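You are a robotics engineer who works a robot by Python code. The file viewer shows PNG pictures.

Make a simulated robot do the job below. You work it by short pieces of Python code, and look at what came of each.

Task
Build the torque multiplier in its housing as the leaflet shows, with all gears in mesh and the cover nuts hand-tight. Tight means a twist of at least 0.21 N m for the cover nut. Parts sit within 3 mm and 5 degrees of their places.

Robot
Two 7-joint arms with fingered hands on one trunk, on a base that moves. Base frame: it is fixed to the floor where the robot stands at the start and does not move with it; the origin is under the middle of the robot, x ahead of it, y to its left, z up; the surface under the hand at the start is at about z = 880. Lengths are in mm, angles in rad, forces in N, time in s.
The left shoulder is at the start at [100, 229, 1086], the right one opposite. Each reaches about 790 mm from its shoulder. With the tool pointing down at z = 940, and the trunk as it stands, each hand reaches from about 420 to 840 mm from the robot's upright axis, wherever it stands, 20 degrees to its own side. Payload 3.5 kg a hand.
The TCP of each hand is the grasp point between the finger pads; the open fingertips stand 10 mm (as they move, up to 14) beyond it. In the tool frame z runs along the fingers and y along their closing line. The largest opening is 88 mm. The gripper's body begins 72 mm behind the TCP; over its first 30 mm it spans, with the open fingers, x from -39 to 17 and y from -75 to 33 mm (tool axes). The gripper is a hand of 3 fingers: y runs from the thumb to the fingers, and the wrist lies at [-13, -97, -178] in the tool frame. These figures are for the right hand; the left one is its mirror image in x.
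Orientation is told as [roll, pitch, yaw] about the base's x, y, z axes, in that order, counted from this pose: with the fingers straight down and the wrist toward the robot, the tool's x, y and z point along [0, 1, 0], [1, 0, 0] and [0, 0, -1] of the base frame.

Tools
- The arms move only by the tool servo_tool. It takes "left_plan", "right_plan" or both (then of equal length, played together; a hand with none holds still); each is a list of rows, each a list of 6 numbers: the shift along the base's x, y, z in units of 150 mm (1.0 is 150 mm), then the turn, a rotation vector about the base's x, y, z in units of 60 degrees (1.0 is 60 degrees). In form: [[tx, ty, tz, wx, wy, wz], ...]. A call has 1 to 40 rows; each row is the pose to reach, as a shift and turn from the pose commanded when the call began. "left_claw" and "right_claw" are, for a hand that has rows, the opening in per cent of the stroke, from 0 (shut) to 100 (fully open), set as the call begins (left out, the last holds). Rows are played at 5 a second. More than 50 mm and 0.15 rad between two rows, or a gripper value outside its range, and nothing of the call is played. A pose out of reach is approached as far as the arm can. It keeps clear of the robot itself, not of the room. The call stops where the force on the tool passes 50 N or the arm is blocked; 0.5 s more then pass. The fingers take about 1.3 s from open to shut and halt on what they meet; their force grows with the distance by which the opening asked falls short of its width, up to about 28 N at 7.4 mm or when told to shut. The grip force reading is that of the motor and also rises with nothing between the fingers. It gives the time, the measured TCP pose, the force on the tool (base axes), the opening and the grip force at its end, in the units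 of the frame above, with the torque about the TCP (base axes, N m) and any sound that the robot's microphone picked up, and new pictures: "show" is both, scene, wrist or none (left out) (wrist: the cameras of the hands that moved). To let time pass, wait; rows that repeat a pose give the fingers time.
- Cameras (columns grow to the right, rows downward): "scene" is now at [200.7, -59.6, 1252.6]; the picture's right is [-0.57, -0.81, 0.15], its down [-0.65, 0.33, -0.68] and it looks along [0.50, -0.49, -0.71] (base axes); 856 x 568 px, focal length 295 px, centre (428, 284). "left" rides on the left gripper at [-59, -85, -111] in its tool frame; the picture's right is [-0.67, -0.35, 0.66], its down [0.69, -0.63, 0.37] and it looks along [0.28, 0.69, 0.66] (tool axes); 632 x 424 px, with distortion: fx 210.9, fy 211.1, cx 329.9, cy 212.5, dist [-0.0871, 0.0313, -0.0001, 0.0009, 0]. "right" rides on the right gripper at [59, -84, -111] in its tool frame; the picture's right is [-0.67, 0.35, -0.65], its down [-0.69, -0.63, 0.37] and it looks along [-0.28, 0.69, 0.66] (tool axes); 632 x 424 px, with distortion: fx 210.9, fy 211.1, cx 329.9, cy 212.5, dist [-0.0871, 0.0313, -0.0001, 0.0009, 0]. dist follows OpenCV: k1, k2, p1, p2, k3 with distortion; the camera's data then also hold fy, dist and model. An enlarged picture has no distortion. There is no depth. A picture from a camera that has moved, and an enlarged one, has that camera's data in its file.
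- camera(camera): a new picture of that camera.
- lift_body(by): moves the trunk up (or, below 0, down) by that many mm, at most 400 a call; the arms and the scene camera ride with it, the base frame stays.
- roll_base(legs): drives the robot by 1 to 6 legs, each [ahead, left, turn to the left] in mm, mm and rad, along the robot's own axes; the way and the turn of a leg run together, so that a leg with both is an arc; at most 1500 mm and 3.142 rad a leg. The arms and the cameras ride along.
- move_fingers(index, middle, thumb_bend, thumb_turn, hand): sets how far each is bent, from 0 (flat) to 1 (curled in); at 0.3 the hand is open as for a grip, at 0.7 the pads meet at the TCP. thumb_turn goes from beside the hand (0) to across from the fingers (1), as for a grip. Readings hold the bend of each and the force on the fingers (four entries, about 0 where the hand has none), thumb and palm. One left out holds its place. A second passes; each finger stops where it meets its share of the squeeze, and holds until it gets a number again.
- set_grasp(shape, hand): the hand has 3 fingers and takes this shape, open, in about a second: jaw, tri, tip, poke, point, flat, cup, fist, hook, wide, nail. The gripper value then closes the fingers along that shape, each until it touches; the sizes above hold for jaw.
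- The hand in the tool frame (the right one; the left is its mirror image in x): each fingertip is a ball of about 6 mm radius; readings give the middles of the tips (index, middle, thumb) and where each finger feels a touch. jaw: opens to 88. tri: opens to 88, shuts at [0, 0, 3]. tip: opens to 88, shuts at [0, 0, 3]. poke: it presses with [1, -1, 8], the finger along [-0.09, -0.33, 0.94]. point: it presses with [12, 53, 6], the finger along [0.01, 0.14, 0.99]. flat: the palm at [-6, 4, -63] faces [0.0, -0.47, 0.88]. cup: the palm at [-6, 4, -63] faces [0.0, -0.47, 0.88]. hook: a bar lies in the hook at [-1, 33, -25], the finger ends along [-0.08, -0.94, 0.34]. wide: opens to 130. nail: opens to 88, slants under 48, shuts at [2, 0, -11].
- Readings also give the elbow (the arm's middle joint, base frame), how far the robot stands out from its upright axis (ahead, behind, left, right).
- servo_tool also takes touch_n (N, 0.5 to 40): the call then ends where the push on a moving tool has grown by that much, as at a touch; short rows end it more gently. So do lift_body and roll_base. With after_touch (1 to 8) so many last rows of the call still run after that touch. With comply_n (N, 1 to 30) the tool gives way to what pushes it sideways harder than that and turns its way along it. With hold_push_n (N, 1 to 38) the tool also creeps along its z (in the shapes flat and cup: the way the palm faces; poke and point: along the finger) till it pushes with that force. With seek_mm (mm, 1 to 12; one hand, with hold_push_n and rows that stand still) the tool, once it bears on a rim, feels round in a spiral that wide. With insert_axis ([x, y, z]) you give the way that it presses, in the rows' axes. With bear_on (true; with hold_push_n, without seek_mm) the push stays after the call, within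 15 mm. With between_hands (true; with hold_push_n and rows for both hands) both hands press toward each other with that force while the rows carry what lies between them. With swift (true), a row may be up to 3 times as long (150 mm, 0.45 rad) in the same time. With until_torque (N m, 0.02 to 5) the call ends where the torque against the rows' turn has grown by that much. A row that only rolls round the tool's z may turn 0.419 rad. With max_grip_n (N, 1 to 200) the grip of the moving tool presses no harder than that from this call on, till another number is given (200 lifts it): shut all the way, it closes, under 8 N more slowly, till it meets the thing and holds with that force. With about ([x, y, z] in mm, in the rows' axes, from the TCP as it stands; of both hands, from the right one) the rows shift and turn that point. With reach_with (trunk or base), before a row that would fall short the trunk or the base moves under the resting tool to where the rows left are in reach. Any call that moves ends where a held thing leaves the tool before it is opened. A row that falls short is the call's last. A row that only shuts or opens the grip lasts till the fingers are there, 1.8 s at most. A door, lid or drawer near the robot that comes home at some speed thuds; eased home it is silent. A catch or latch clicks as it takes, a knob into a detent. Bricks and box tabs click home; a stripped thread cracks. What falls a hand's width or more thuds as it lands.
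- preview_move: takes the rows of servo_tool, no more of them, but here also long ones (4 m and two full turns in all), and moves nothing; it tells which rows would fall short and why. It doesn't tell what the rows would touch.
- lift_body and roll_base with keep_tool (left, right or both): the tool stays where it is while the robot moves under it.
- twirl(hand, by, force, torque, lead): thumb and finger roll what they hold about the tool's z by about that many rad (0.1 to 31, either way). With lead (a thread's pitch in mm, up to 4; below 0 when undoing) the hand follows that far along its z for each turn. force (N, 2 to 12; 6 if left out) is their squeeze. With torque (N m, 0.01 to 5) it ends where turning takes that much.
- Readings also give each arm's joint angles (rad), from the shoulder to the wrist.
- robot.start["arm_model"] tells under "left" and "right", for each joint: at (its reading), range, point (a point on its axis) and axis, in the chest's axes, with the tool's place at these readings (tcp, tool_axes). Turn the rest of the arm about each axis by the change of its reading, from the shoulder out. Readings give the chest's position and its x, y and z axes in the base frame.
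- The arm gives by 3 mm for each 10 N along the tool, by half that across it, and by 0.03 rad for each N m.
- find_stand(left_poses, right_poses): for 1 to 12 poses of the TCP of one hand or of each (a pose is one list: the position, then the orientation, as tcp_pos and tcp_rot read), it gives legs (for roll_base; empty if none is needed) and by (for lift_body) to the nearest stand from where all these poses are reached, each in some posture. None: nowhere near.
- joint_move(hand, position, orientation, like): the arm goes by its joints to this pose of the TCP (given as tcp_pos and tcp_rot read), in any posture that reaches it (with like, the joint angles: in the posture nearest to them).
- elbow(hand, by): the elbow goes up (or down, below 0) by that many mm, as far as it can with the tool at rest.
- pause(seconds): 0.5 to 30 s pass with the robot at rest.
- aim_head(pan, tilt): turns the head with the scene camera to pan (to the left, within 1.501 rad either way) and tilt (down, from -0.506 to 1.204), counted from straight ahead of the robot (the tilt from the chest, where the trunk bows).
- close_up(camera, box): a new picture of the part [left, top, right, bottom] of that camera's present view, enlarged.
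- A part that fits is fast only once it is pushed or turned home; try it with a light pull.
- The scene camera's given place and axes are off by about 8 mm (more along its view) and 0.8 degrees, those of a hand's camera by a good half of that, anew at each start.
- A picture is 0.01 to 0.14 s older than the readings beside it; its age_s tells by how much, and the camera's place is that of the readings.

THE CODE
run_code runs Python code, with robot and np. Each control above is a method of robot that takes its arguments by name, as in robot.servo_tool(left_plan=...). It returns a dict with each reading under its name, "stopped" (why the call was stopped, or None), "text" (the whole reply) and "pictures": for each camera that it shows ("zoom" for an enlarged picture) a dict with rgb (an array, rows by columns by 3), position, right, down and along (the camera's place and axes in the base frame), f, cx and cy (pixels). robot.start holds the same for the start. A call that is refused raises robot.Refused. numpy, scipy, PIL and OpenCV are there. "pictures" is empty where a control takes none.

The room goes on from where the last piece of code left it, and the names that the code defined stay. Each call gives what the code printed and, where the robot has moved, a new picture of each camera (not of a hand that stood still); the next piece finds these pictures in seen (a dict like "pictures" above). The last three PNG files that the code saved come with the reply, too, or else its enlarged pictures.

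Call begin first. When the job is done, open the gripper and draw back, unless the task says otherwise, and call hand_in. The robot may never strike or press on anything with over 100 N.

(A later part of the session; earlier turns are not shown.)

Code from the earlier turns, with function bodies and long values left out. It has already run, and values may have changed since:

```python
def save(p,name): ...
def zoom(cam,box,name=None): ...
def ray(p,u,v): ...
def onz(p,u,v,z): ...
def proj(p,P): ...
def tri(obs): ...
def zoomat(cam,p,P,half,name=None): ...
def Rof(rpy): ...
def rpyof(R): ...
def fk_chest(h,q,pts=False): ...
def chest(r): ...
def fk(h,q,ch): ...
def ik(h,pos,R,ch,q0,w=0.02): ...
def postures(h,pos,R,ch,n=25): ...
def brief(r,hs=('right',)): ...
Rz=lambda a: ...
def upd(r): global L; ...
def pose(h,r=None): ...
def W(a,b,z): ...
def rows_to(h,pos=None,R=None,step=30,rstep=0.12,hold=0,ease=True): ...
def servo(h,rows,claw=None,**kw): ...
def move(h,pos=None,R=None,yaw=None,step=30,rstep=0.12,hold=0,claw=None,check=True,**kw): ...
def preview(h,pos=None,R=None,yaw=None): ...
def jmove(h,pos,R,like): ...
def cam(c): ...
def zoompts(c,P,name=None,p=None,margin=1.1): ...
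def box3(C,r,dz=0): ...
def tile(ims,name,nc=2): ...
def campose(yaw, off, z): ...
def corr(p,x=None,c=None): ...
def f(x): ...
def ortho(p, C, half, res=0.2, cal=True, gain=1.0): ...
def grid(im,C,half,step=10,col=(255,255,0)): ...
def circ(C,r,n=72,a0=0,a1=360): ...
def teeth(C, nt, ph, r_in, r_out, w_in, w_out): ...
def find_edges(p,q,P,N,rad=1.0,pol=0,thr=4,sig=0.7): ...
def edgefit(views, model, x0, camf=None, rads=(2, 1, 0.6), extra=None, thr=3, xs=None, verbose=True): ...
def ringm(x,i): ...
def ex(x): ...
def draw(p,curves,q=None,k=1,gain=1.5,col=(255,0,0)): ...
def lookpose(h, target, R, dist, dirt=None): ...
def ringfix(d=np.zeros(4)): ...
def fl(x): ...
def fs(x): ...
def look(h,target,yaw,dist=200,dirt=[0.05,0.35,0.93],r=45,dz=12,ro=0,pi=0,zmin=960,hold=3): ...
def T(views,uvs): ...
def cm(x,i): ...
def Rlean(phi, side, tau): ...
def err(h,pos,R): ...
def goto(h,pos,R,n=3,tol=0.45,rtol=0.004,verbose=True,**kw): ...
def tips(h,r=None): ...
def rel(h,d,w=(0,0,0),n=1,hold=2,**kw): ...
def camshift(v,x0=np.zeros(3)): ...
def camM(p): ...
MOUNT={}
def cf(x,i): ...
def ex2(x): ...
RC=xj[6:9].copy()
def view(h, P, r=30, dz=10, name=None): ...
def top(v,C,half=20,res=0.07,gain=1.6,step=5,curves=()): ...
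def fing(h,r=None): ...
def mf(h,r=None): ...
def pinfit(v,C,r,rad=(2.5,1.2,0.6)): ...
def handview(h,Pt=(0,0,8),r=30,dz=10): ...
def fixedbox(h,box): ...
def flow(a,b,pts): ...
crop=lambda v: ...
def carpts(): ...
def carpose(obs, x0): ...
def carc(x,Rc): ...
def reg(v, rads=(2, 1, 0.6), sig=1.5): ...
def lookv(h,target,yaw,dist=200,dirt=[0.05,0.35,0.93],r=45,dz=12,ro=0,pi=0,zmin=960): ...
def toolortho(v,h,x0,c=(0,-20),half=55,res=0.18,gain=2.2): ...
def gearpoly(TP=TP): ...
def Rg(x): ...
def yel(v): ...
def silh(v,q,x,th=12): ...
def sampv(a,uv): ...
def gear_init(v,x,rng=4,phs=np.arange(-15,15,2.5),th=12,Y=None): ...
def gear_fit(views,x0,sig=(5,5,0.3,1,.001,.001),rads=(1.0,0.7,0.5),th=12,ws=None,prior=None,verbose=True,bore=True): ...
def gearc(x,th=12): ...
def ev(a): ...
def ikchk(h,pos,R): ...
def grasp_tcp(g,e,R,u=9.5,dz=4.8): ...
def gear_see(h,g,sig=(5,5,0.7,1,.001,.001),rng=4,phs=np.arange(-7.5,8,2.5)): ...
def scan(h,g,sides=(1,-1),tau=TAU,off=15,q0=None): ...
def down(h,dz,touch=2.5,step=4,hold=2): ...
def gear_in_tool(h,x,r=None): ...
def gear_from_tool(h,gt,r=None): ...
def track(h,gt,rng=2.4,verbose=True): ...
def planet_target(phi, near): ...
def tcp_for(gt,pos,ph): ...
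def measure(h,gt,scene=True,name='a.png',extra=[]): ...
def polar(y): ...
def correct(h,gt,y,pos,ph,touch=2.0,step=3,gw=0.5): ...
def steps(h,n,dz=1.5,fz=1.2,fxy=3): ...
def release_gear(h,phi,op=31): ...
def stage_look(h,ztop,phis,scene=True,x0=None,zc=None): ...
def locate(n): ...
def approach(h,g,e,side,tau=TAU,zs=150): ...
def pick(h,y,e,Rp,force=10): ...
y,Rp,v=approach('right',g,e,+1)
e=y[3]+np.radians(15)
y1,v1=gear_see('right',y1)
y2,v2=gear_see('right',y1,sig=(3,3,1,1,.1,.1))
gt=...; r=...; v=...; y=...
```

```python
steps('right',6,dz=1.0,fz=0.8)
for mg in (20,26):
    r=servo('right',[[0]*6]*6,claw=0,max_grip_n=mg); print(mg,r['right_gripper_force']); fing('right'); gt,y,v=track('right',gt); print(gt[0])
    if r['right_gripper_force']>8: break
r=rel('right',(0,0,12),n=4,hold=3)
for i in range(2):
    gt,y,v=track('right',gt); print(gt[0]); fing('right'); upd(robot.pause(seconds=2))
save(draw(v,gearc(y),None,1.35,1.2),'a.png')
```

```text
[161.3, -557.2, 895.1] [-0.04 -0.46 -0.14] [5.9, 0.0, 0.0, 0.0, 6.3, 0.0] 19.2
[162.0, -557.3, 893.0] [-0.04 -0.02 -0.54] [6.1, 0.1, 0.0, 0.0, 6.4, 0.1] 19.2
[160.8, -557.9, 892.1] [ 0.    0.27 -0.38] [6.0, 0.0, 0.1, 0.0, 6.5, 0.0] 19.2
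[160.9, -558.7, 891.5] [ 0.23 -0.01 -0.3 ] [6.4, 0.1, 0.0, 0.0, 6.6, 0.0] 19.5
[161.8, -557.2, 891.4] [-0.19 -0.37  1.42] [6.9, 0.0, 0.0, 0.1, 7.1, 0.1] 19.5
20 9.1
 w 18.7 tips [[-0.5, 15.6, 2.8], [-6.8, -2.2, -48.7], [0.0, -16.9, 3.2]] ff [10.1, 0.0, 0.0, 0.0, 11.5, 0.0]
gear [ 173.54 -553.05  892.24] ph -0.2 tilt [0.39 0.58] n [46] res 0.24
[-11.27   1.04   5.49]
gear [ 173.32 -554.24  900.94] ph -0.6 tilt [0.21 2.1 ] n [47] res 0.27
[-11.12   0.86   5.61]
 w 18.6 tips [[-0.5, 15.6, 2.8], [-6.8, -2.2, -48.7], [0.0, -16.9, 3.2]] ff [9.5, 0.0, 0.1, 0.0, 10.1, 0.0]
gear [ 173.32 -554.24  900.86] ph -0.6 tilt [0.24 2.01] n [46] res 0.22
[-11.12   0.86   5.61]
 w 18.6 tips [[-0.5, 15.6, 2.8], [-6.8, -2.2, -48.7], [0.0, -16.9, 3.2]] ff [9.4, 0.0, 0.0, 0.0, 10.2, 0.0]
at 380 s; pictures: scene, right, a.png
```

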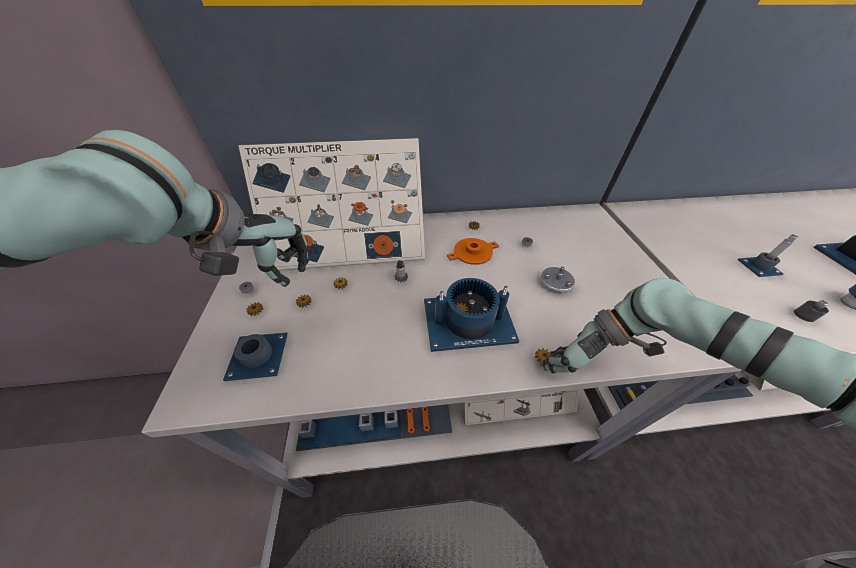

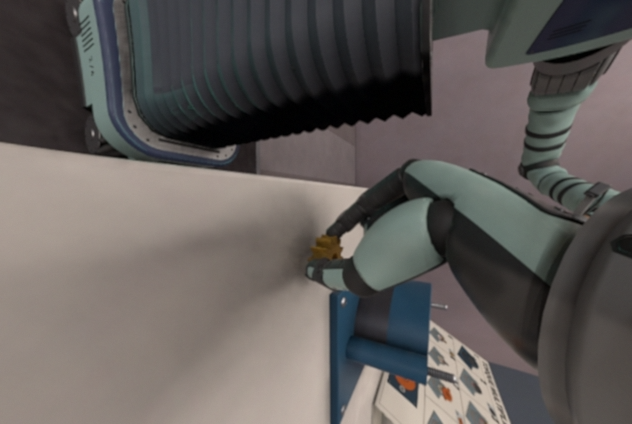

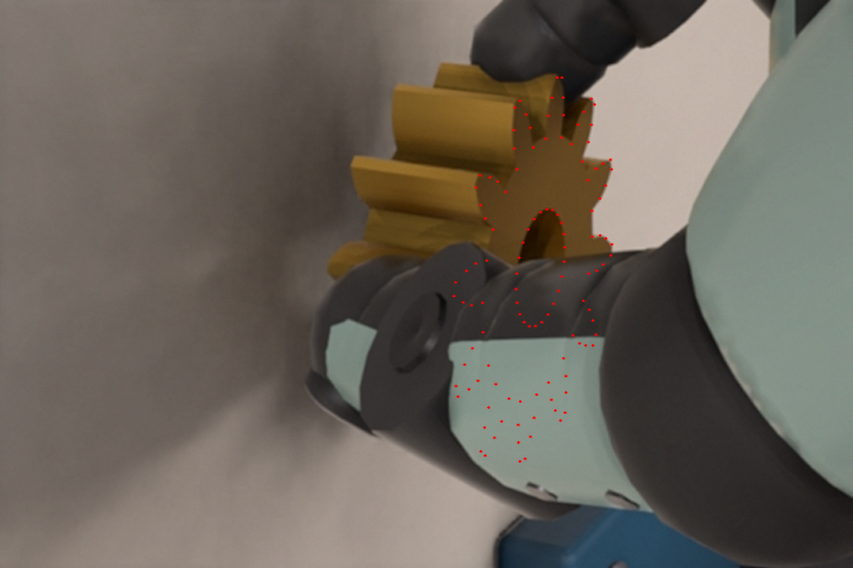

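```python
def camtcp(h,cpos,R): return np.array(cpos,float)-R@MOUNT[h][0]
Rl=Rof([0,0,np.radians(-60)]); tl=camtcp('left',[370,-385,1135],Rl); print(tl); ikchk('left',tl,Rl); print(preview('left',tl+[0,0,40],Rl)[:60])
servo('left',[[0]*6]*2,claw=8)
move('left',tl+[0,0,50],Rl); move('left',tl,Rl,step=15,hold=2)
phi=np.radians(-25.6); ph_rel=y[3]-e
c,th=planet_target(phi,phi+ph_rel); print(c,np.degrees(th))
t,Rt=tcp_for(gt,np.r_[c-5.5*ev(phi)[:2],991],th); ikchk('right',t,Rt)
p=pose('right')[0]; r=move('right',[p[0],p[1],1030],step=20)
pv=preview('right',[t[0],t[1],1030],Rt); assert pv.startswith('every'),pv
r=move('right',[t[0],t[1],1030],Rt,step=20,hold=1); r=down('right',pose('right')[0][2]-t[2]); brief(r); print(r['right_joint angles'])
def measure(h,gt,cams,name='a.png',sig=(2,2,2,1,.1,.1)):
    # gear pose in the ring's frame from several cameras, each registered on the ring
    x=gear_from_tool(h,gt); vs=[]
    for cn in cams:
        if cn=='scene': v=reg(view(cn,RC,56,10))
        else:
            s=reg(view(cn,RC,56,3))['shift']; v=view(cn,x[:3]-[0,0,6],26,8); v['position']=v['position']+s; v['shift']=s
            if cn==h: x[:3]+=s
        vs.append(v)
    y,sc=gear_init(vs[0],x,2.8,np.arange(-7.5,8,2.5)); y=gear_fit(vs,y,sig=sig,prior=x,rads=(1.5,1,.7,.5),ws=[1.5 if cn=='scene' else 1 for cn in cams])
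    y0=y.copy()
    if h in cams: y0[:3]-=vs[cams.index(h)]['shift']
    gt=gear_in_tool(h,y0); print('  score %.2f'%sc,'in hand',gt[0],'polar',np.array(polar(y)))
    tile([draw(v,gearc(y),None,1 if cn=='scene' else 1.35,1.4) for v,cn in zip(vs,cams)],name); return gt,y
CS=['left','right','scene']
gt,y=measure('right',gt,CS)
```

```text
[ 463.64 -428.39 1023.9 ]
ik [ 1.45  0.29 -1.    0.96  1.45 -1.23  0.59] 0.0 margin 0.69 elbow [ 314.82  -74.06 1181.69]
every row is in reach
left fingertips at the last pose, as n
[ 352.4  -488.46] -41.26555097445203
ik [ 0.85  1.01 -0.78  1.9   1.48 -1.02 -0.46] 0.0 margin 0.61 elbow [ -36.66 -656.43 1125.27]
t=392 stopped=None 
 right pos [333.8, -480.3, 989.3] rot [-0.554, 0.011, 1.122] F [0.5, -0.1, -0.8] M [-0.01, 0.0, -0.01] w 19.2 gf 8.5 right joints allow a turn about the tool's z of: [2.443, -1.92]
[0.932, 1.082, -0.897, 1.93, 1.471, -0.92, -0.436]
gear [ 345.23 -484.87  990.63] ph -39.8 tilt [-0.06  8.35] n [70, 41, 23] res 0.48
  score 0.54 in hand [-8.96 -0.12  5.17] polar [ 21.99 -25.24]
at 392 s; pictures: scene, right, left, a.png
```

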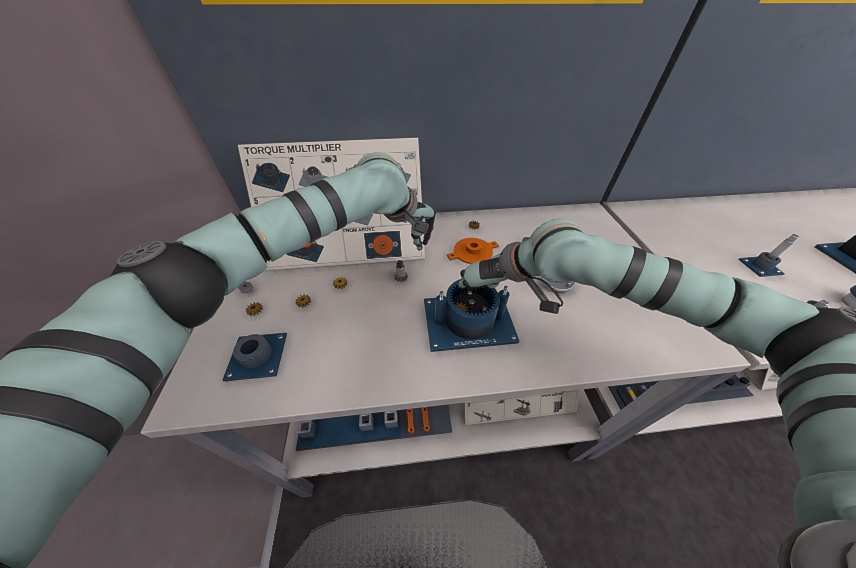

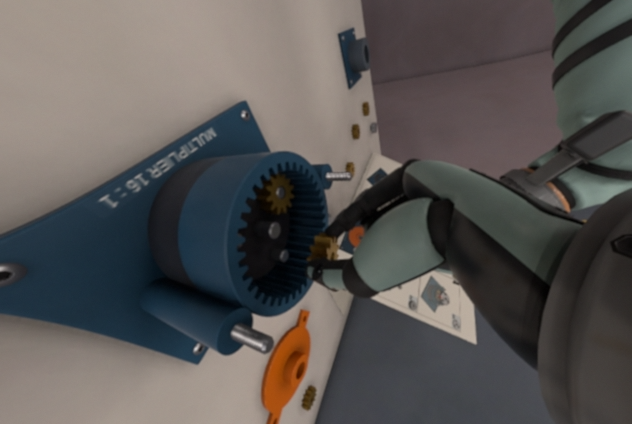

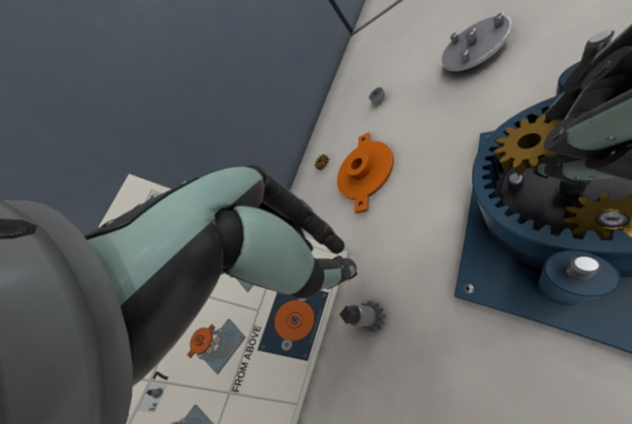

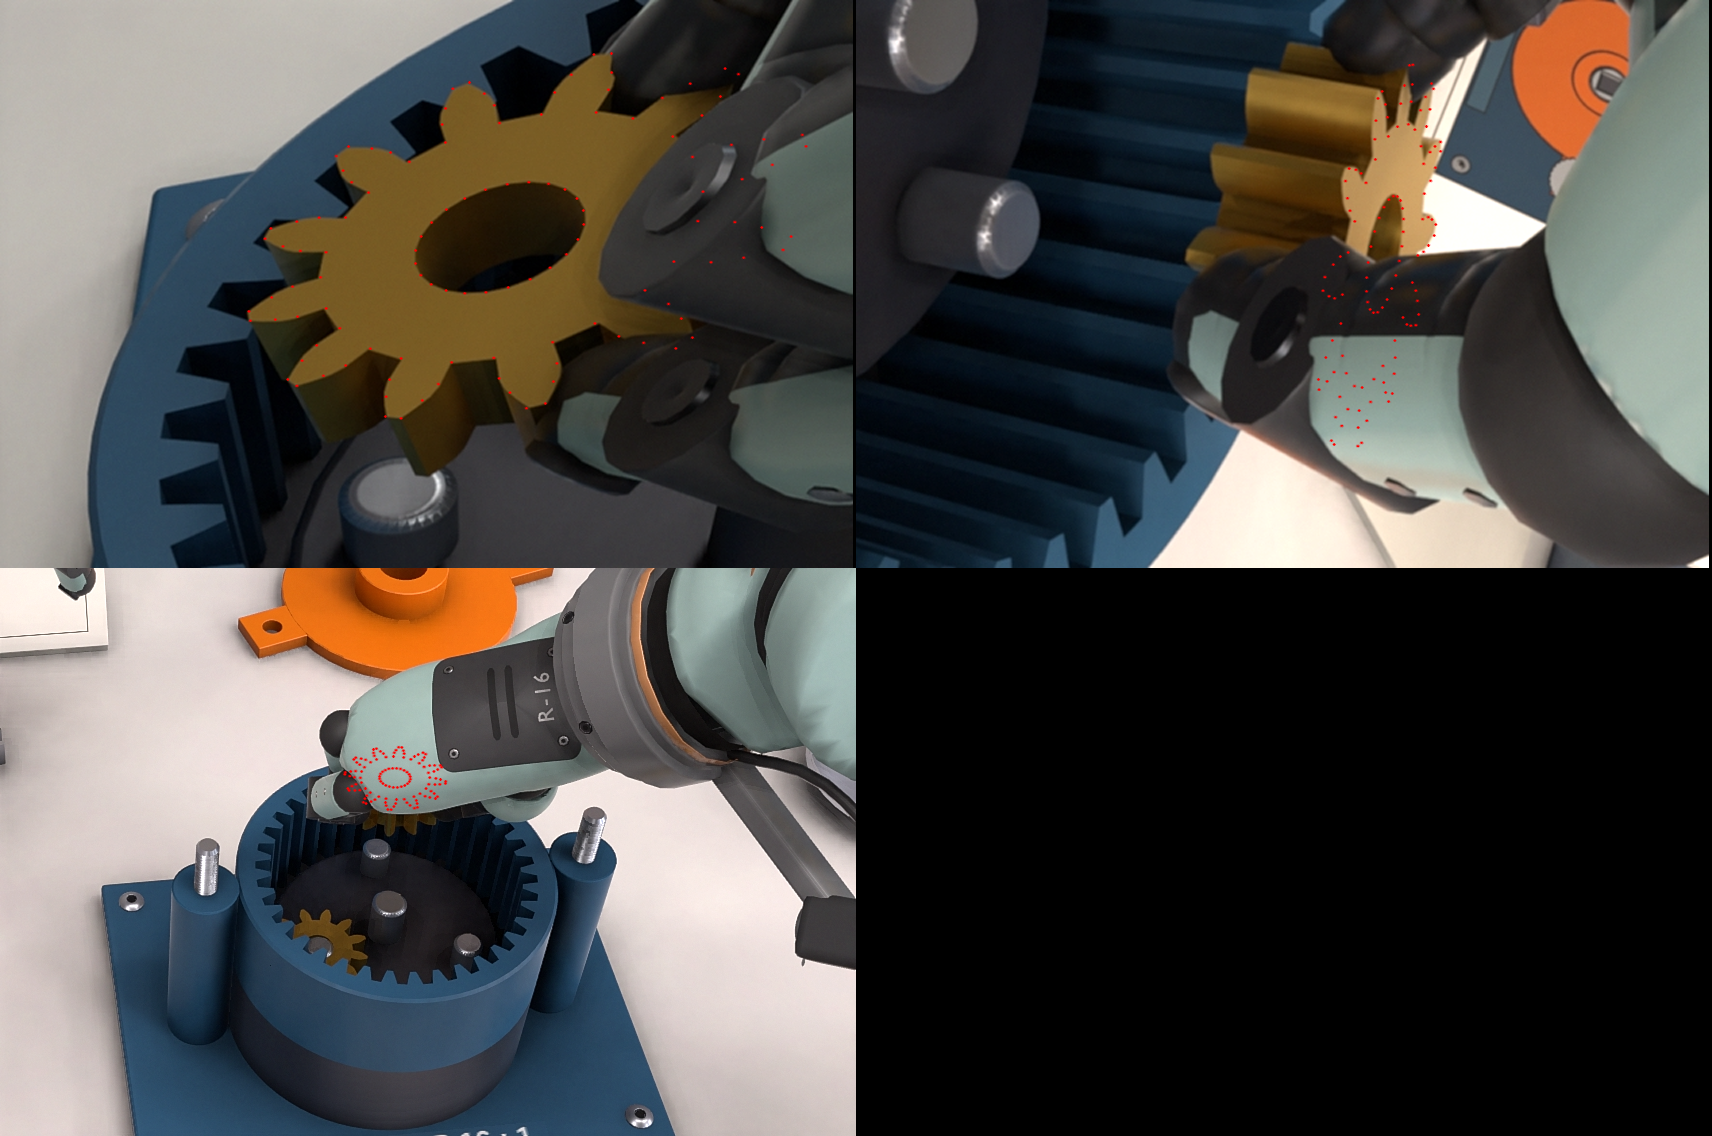

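```python
def measure(h,gt,cams,name='a.png',sig=(2,2,2,1,.1,.1),extra=[]):
    x=gear_from_tool(h,gt); vs=[]
    for cn in cams:
        if cn=='scene': v=reg(view(cn,RC,56,10))
        else:
            s=reg(view(cn,RC,56,3))['shift']; v=view(cn,x[:3]-[0,0,6],26,8); v['position']=v['position']+s; v['shift']=s
            if cn==h: x[:3]+=s
        vs.append(v)
    y,sc=gear_init(vs[0],x,2.8,np.arange(-7.5,8,2.5)); y=gear_fit(vs,y,sig=sig,prior=x,rads=(1.5,1,.7,.5),ws=[1.5 if cn=='scene' else 1 for cn in cams])
    y0=y.copy()
    if h in cams: y0[:3]-=vs[cams.index(h)]['shift']
    gt=gear_in_tool(h,y0); print('  score %.2f'%sc,'in hand',gt[0],'polar',np.array(polar(y)),'shifts',*[v['shift'] for v in vs])
    tile([draw(v,gearc(y)+ringfix()[:1]+extra,None,1 if cn=='scene' else 1.35,1.4) for v,cn in zip(vs,cams)],name); return gt,y
r=servo('right',[[0]*6]*4,claw=0,max_grip_n=26); fing('right')
gt,y=measure('right',gt,CS)
r=correct('right',gt,y,np.r_[c-5.5*ev(phi)[:2],985],th,gw=1.0)
gt,y=measure('right',gt,CS)
```

```text
w 19.2 tips [[0.4, 14.7, 2.9], [-6.8, -2.2, -48.7], [1.1, -16.3, 2.0]] ff [14.6, 0.1, 0.1, 0.0, 14.3, 0.0]
gear [ 344.2  -486.09  989.18] ph -42.4 tilt [1.18 7.18] n [68, 15, 4] res 0.66
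  score 0.63 in hand [-9.52 -1.01  5.85] polar [ 21.63 -29.31] shifts [-1.36 -0.37  0.59] [ 0.77 -0.02 -0.47] [ 0.22 -0.41 -0.29]
correct d [ 3.21 -0.2  -5.5 ] w [-1.11 -7.19  1.16]
  -> None [ 0.    0.07 -0.49] [14.7, 0.0, 0.1, 0.1, 14.7, 0.0]
gear [ 348.17 -486.49  986.21] ph -39.7 tilt [-0.83  0.21] n [67, 14, 0] res 0.41
  score 0.62 in hand [-9.08 -1.06  5.03] polar [ 25.34 -25.72] shifts [-1.32 -0.35  0.54] [ 0.55 -0.6   1.15] [ 0.27 -0.4  -0.39]
at 395 s; pictures: scene, right, a.png
```

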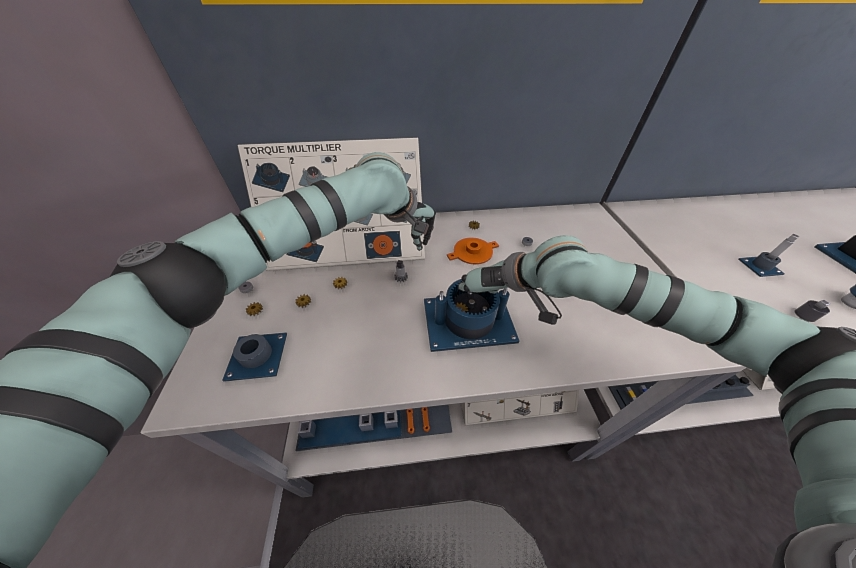

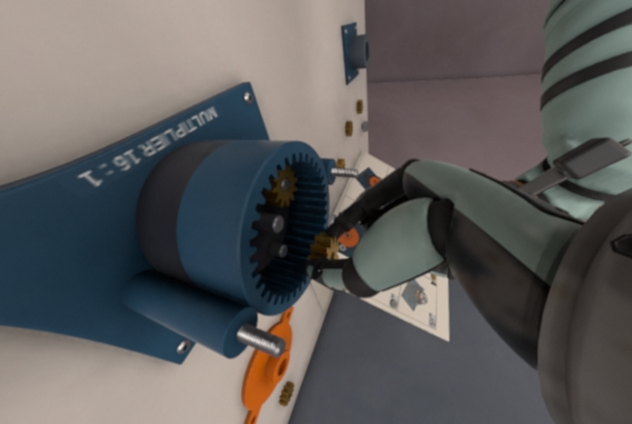

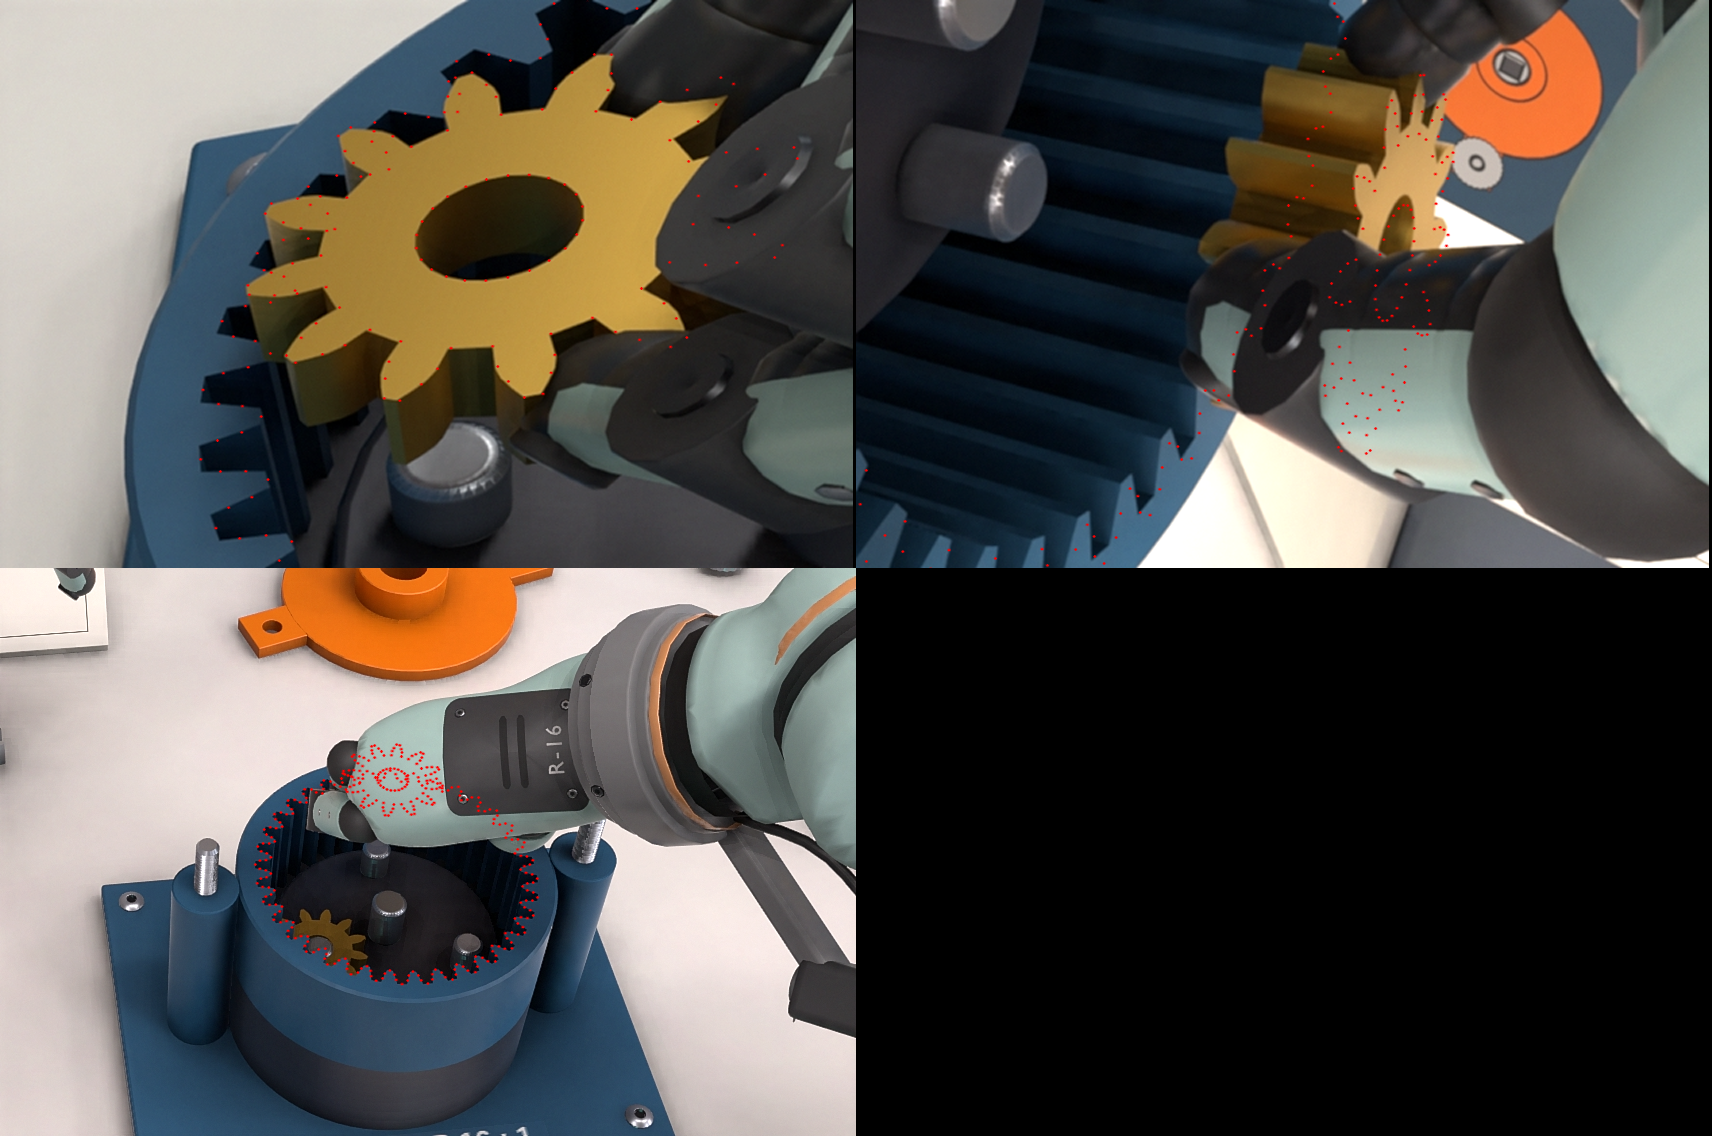

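```python
CS=['left']
s=reg(view('left',RC,56,3))['shift']; vp=view('left',np.r_[c,945.3],12,4); vp['position']=vp['position']+s
print(pinfit(vp,np.r_[c,945.3],4.0,rad=(1.2,0.8,0.5))[:2]-c)
im1=top(vp,np.r_[c,945.3],8,0.03,step=1,curves=[circ(np.r_[c,945.3],4,24)])
r=correct('right',gt,y,np.r_[c-5.5*ev(phi)[:2],975],th); gt,y=measure('right',gt,CS)
r=correct('right',gt,y,np.r_[c-5.5*ev(phi)[:2],964],th); gt,y=measure('right',gt,CS+['scene'])
save(im1,'b.png')
```

```text
[-0.94 -0.31]
correct d [ -0.66   0.54 -11.18] w [ 0.41 -0.11 -0.79]
  -> None [ 0.09 -0.14 -0.54] [14.6, 0.0, 0.0, 0.0, 14.6, 0.0]
gear [ 347.47 -484.68  976.  ] ph -40.4 tilt [-0.35  0.41] n [67] res 0.31
  score 0.66 in hand [-10.31   0.67   4.85] polar [ 23.96 -22.55] shifts [-1.37 -0.36  0.55]
correct d [  0.    -1.31 -12.02] w [ 0.17 -0.21 -0.43]
  -> None [-0.09  0.21 -0.48] [14.6, 0.0, 0.0, 0.0, 14.8, 0.0]
gear [ 347.46 -485.61  964.15] ph -41.0 tilt [0.15 0.36] n [68, 0] res 0.29
  score 0.65 in hand [-9.33 -0.14  4.62] polar [ 24.32 -24.57] shifts [-1.29 -0.35  0.62] [ 0.15 -0.31 -0.19]
at 398 s; pictures: scene, right, a.png, b.png
```

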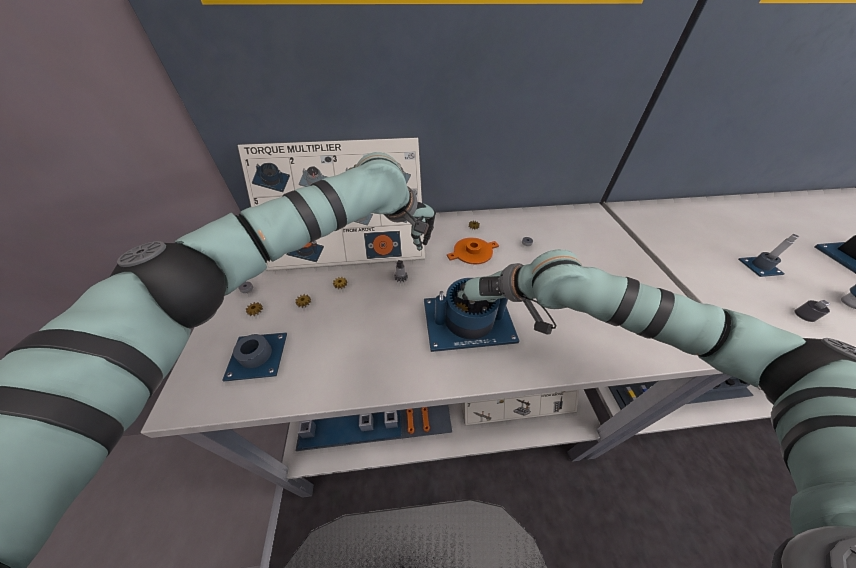

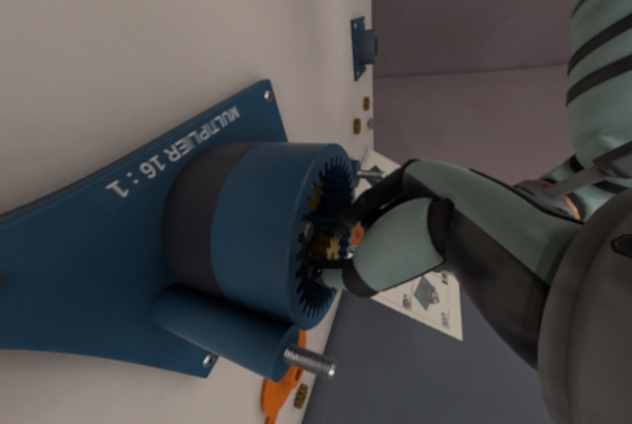

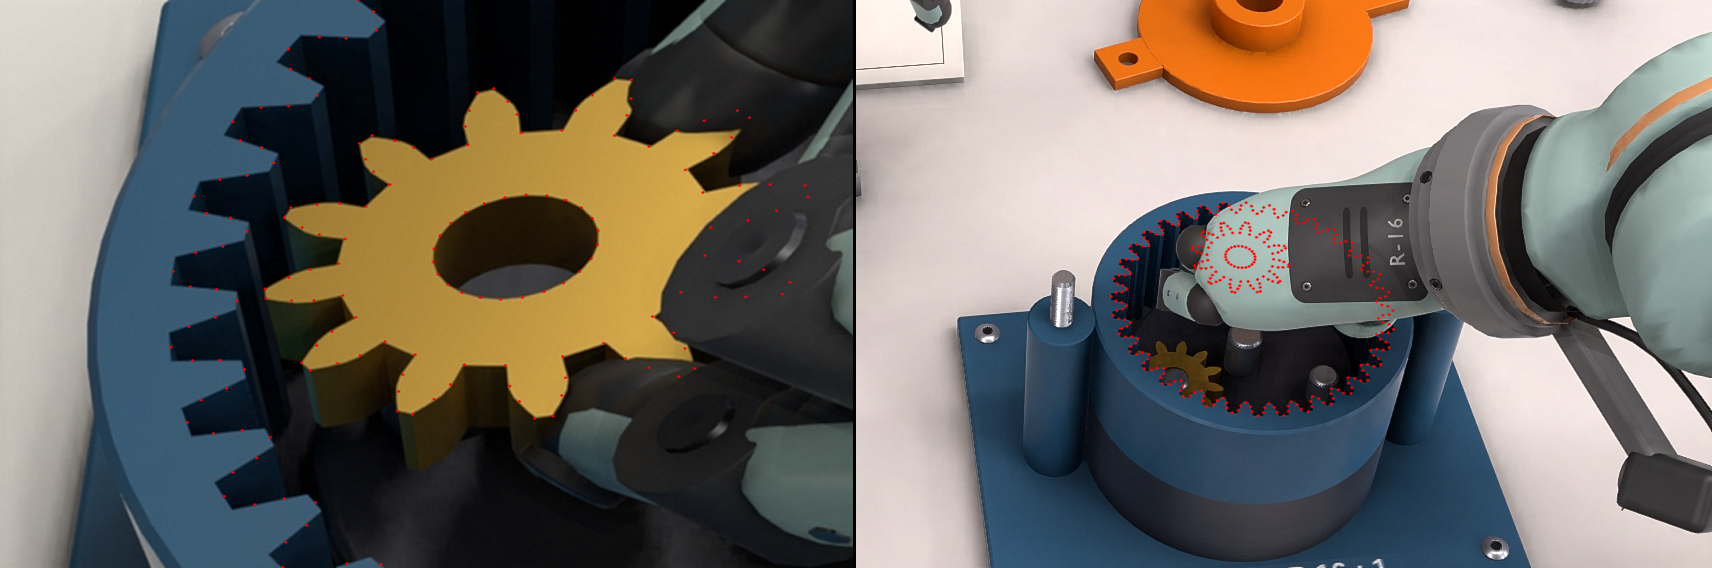

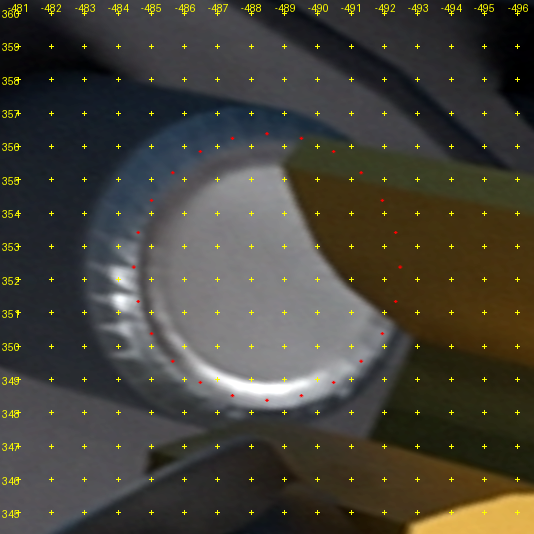

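```python
c=np.array([352.3,-488.5])
def mesh_and_seat(h,gt,y,c,th,zpin,cams,tol=0.75):
    for i in range(4):
        r=correct(h,gt,y,np.r_[c,zpin+12+3.0],th,step=1.5); gt,y=measure(h,gt,cams)
        off=(y[:3]-12*Rg(y)[:,2])[:2]-c; print('  off',off)
        if np.linalg.norm(off)<tol or r['stopped']: break
    if np.linalg.norm(off)<tol and not r['stopped']:
        n=int(np.ceil((y[2]-12-zpin+3.5)/1.5)); steps(h,n); gt,y=measure(h,gt,cams); print('  off',y[:2]-c)
    return gt,y
gt,y=mesh_and_seat('right',gt,y,c,th,945.3,CS)
```

```text
correct d [ 4.86 -2.87 -3.89] w [-0.07 -0.18 -0.15]
  -> None [-0.43  0.92 -0.71] [15.1, 0.0, 0.0, 0.0, 14.0, 0.0]
gear [ 352.62 -488.82  960.93] ph -40.4 tilt [-0.93 -0.14] n [58] res 0.26
  score 0.51 in hand [-10.48   0.87   3.9 ] polar [ 30.36 -26.04] shifts [-1.31 -0.34  0.62]
  off [ 0.35 -0.52]
[341.8, -484.0, 955.5] [ 0.19  0.46 -0.77] [14.8, 0.0, 0.1, 0.0, 14.5, 0.0] 19.3
[341.7, -485.0, 954.3] [ 0.44  0.48 -0.05] [14.9, 0.1, 0.0, 0.0, 14.2, 0.0] 19.3
[341.9, -484.8, 953.8] [-0.13  0.29  0.76] [15.2, 0.1, 0.1, 0.0, 14.2, 0.0] 19.3
[342.6, -483.9, 951.5] [-0.06  0.63 -0.33] [14.9, 0.0, 0.0, 0.0, 14.3, 0.0] 19.3
[340.7, -485.1, 949.2] [-0.02  0.81 -0.49] [14.8, 0.0, 0.0, 0.1, 14.3, 0.0] 19.3
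gear [ 352.22 -488.72  953.33] ph -40.5 tilt [-1.04 -0.08] n [61] res 0.29
  score 0.55 in hand [-11.83   1.99   4.36] polar [ 29.96 -26.2 ] shifts [-1.29 -0.35  0.68]
  off [-0.08 -0.22]
at 405 s; pictures: scene, right, a.png
```

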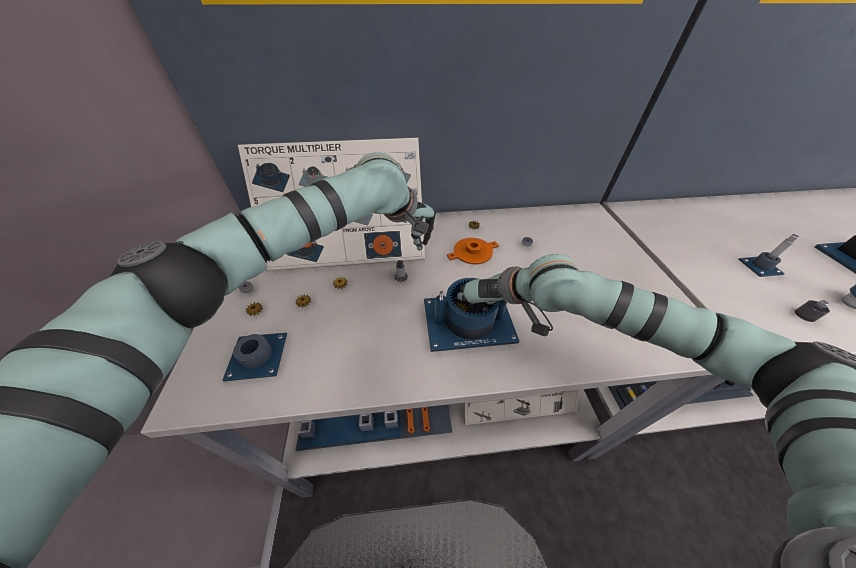

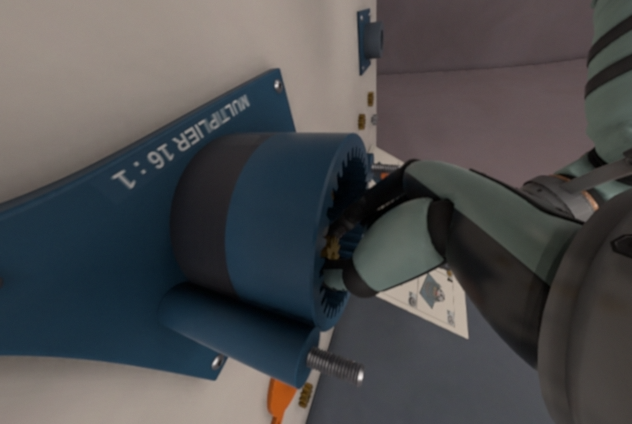

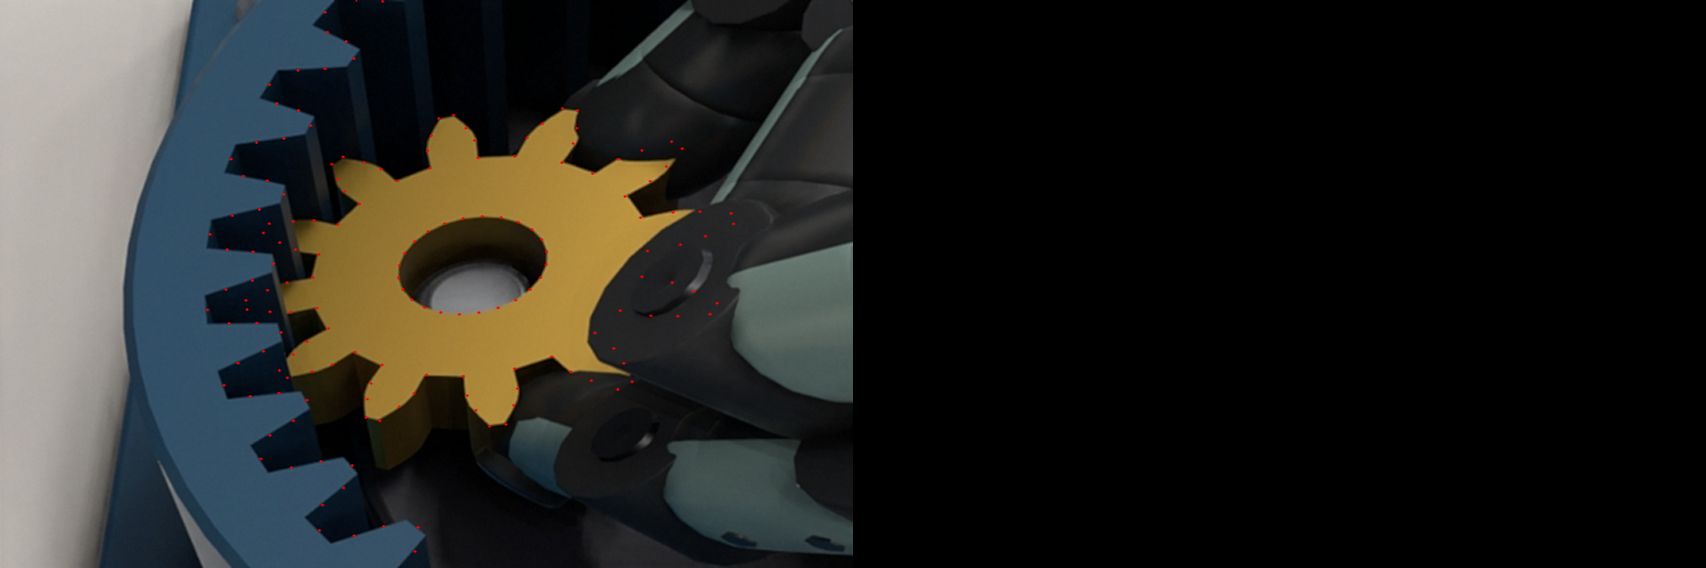

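```python
steps('right',7); gt,y=measure('right',gt,CS,name='b.png')
if y[2]<948:
    release_gear('right',phi,op=35)
    ys,vs=stage_look('left',945.8,[-25.6],scene=True)
    tile([draw(w,sum([gearc(y) for y in ys],[]),None,k,1.4) for w,k in zip(vs,(1.35,1))],'a.png')
```

```text
[342.1, -484.0, 947.8] [-0.4   0.62 -0.31] [14.6, 0.0, 0.0, 0.1, 14.5, 0.1] 19.3
[341.1, -484.1, 946.0] [-0.22  0.21 -0.4 ] [14.5, 0.0, 0.0, 0.0, 14.6, 0.0] 19.3
[341.2, -484.3, 944.9] [ 0.4  -0.38 -0.33] [14.3, 0.0, 0.0, 0.1, 14.5, 0.1] 19.3
[341.6, -483.9, 942.9] [ 0.76 -0.66  0.06] [13.6, 0.1, 0.1, 0.0, 14.9, 0.1] 17.2
[341.4, -484.0, 941.9] [ 0.88 -1.56  2.99] [26.8, 0.0, 0.1, 0.0, 31.3, 0.1] 16.1
gear [ 351.85 -488.09  947.07] ph -41.6 tilt [-1.08 -0.08] n [61] res 0.29
  score 0.52 in hand [-11.91   1.12   3.08] polar [ 29.35 -25.42] shifts [-1.32 -0.31  0.67]
[-0.07 -0.22  0.97]
 w 31.4 tips [[-0.5, 21.7, 4.8], [-7.5, -4.2, -40.2], [0.0, -22.6, 2.3]] ff [0.0, 0.1, 0.1, 0.0, 1.2, 0.0]
[ 0.04  0.26 -0.25] [0.0, 0.1, 0.0, 0.0, 0.0, 0.1]
[-0.1   0.05  0.35] [0.0, 0.0, 0.0, 0.1, 0.0, 0.0]
gear [ 352.27 -488.2   946.37] ph -10.4 tilt [-0.13  0.17] n [72, 76] res 0.22
   polar [ 29.78 -25.26] mesh err 1.6 score 0.64
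at 416 s; pictures: scene, right, b.png, a.png
```

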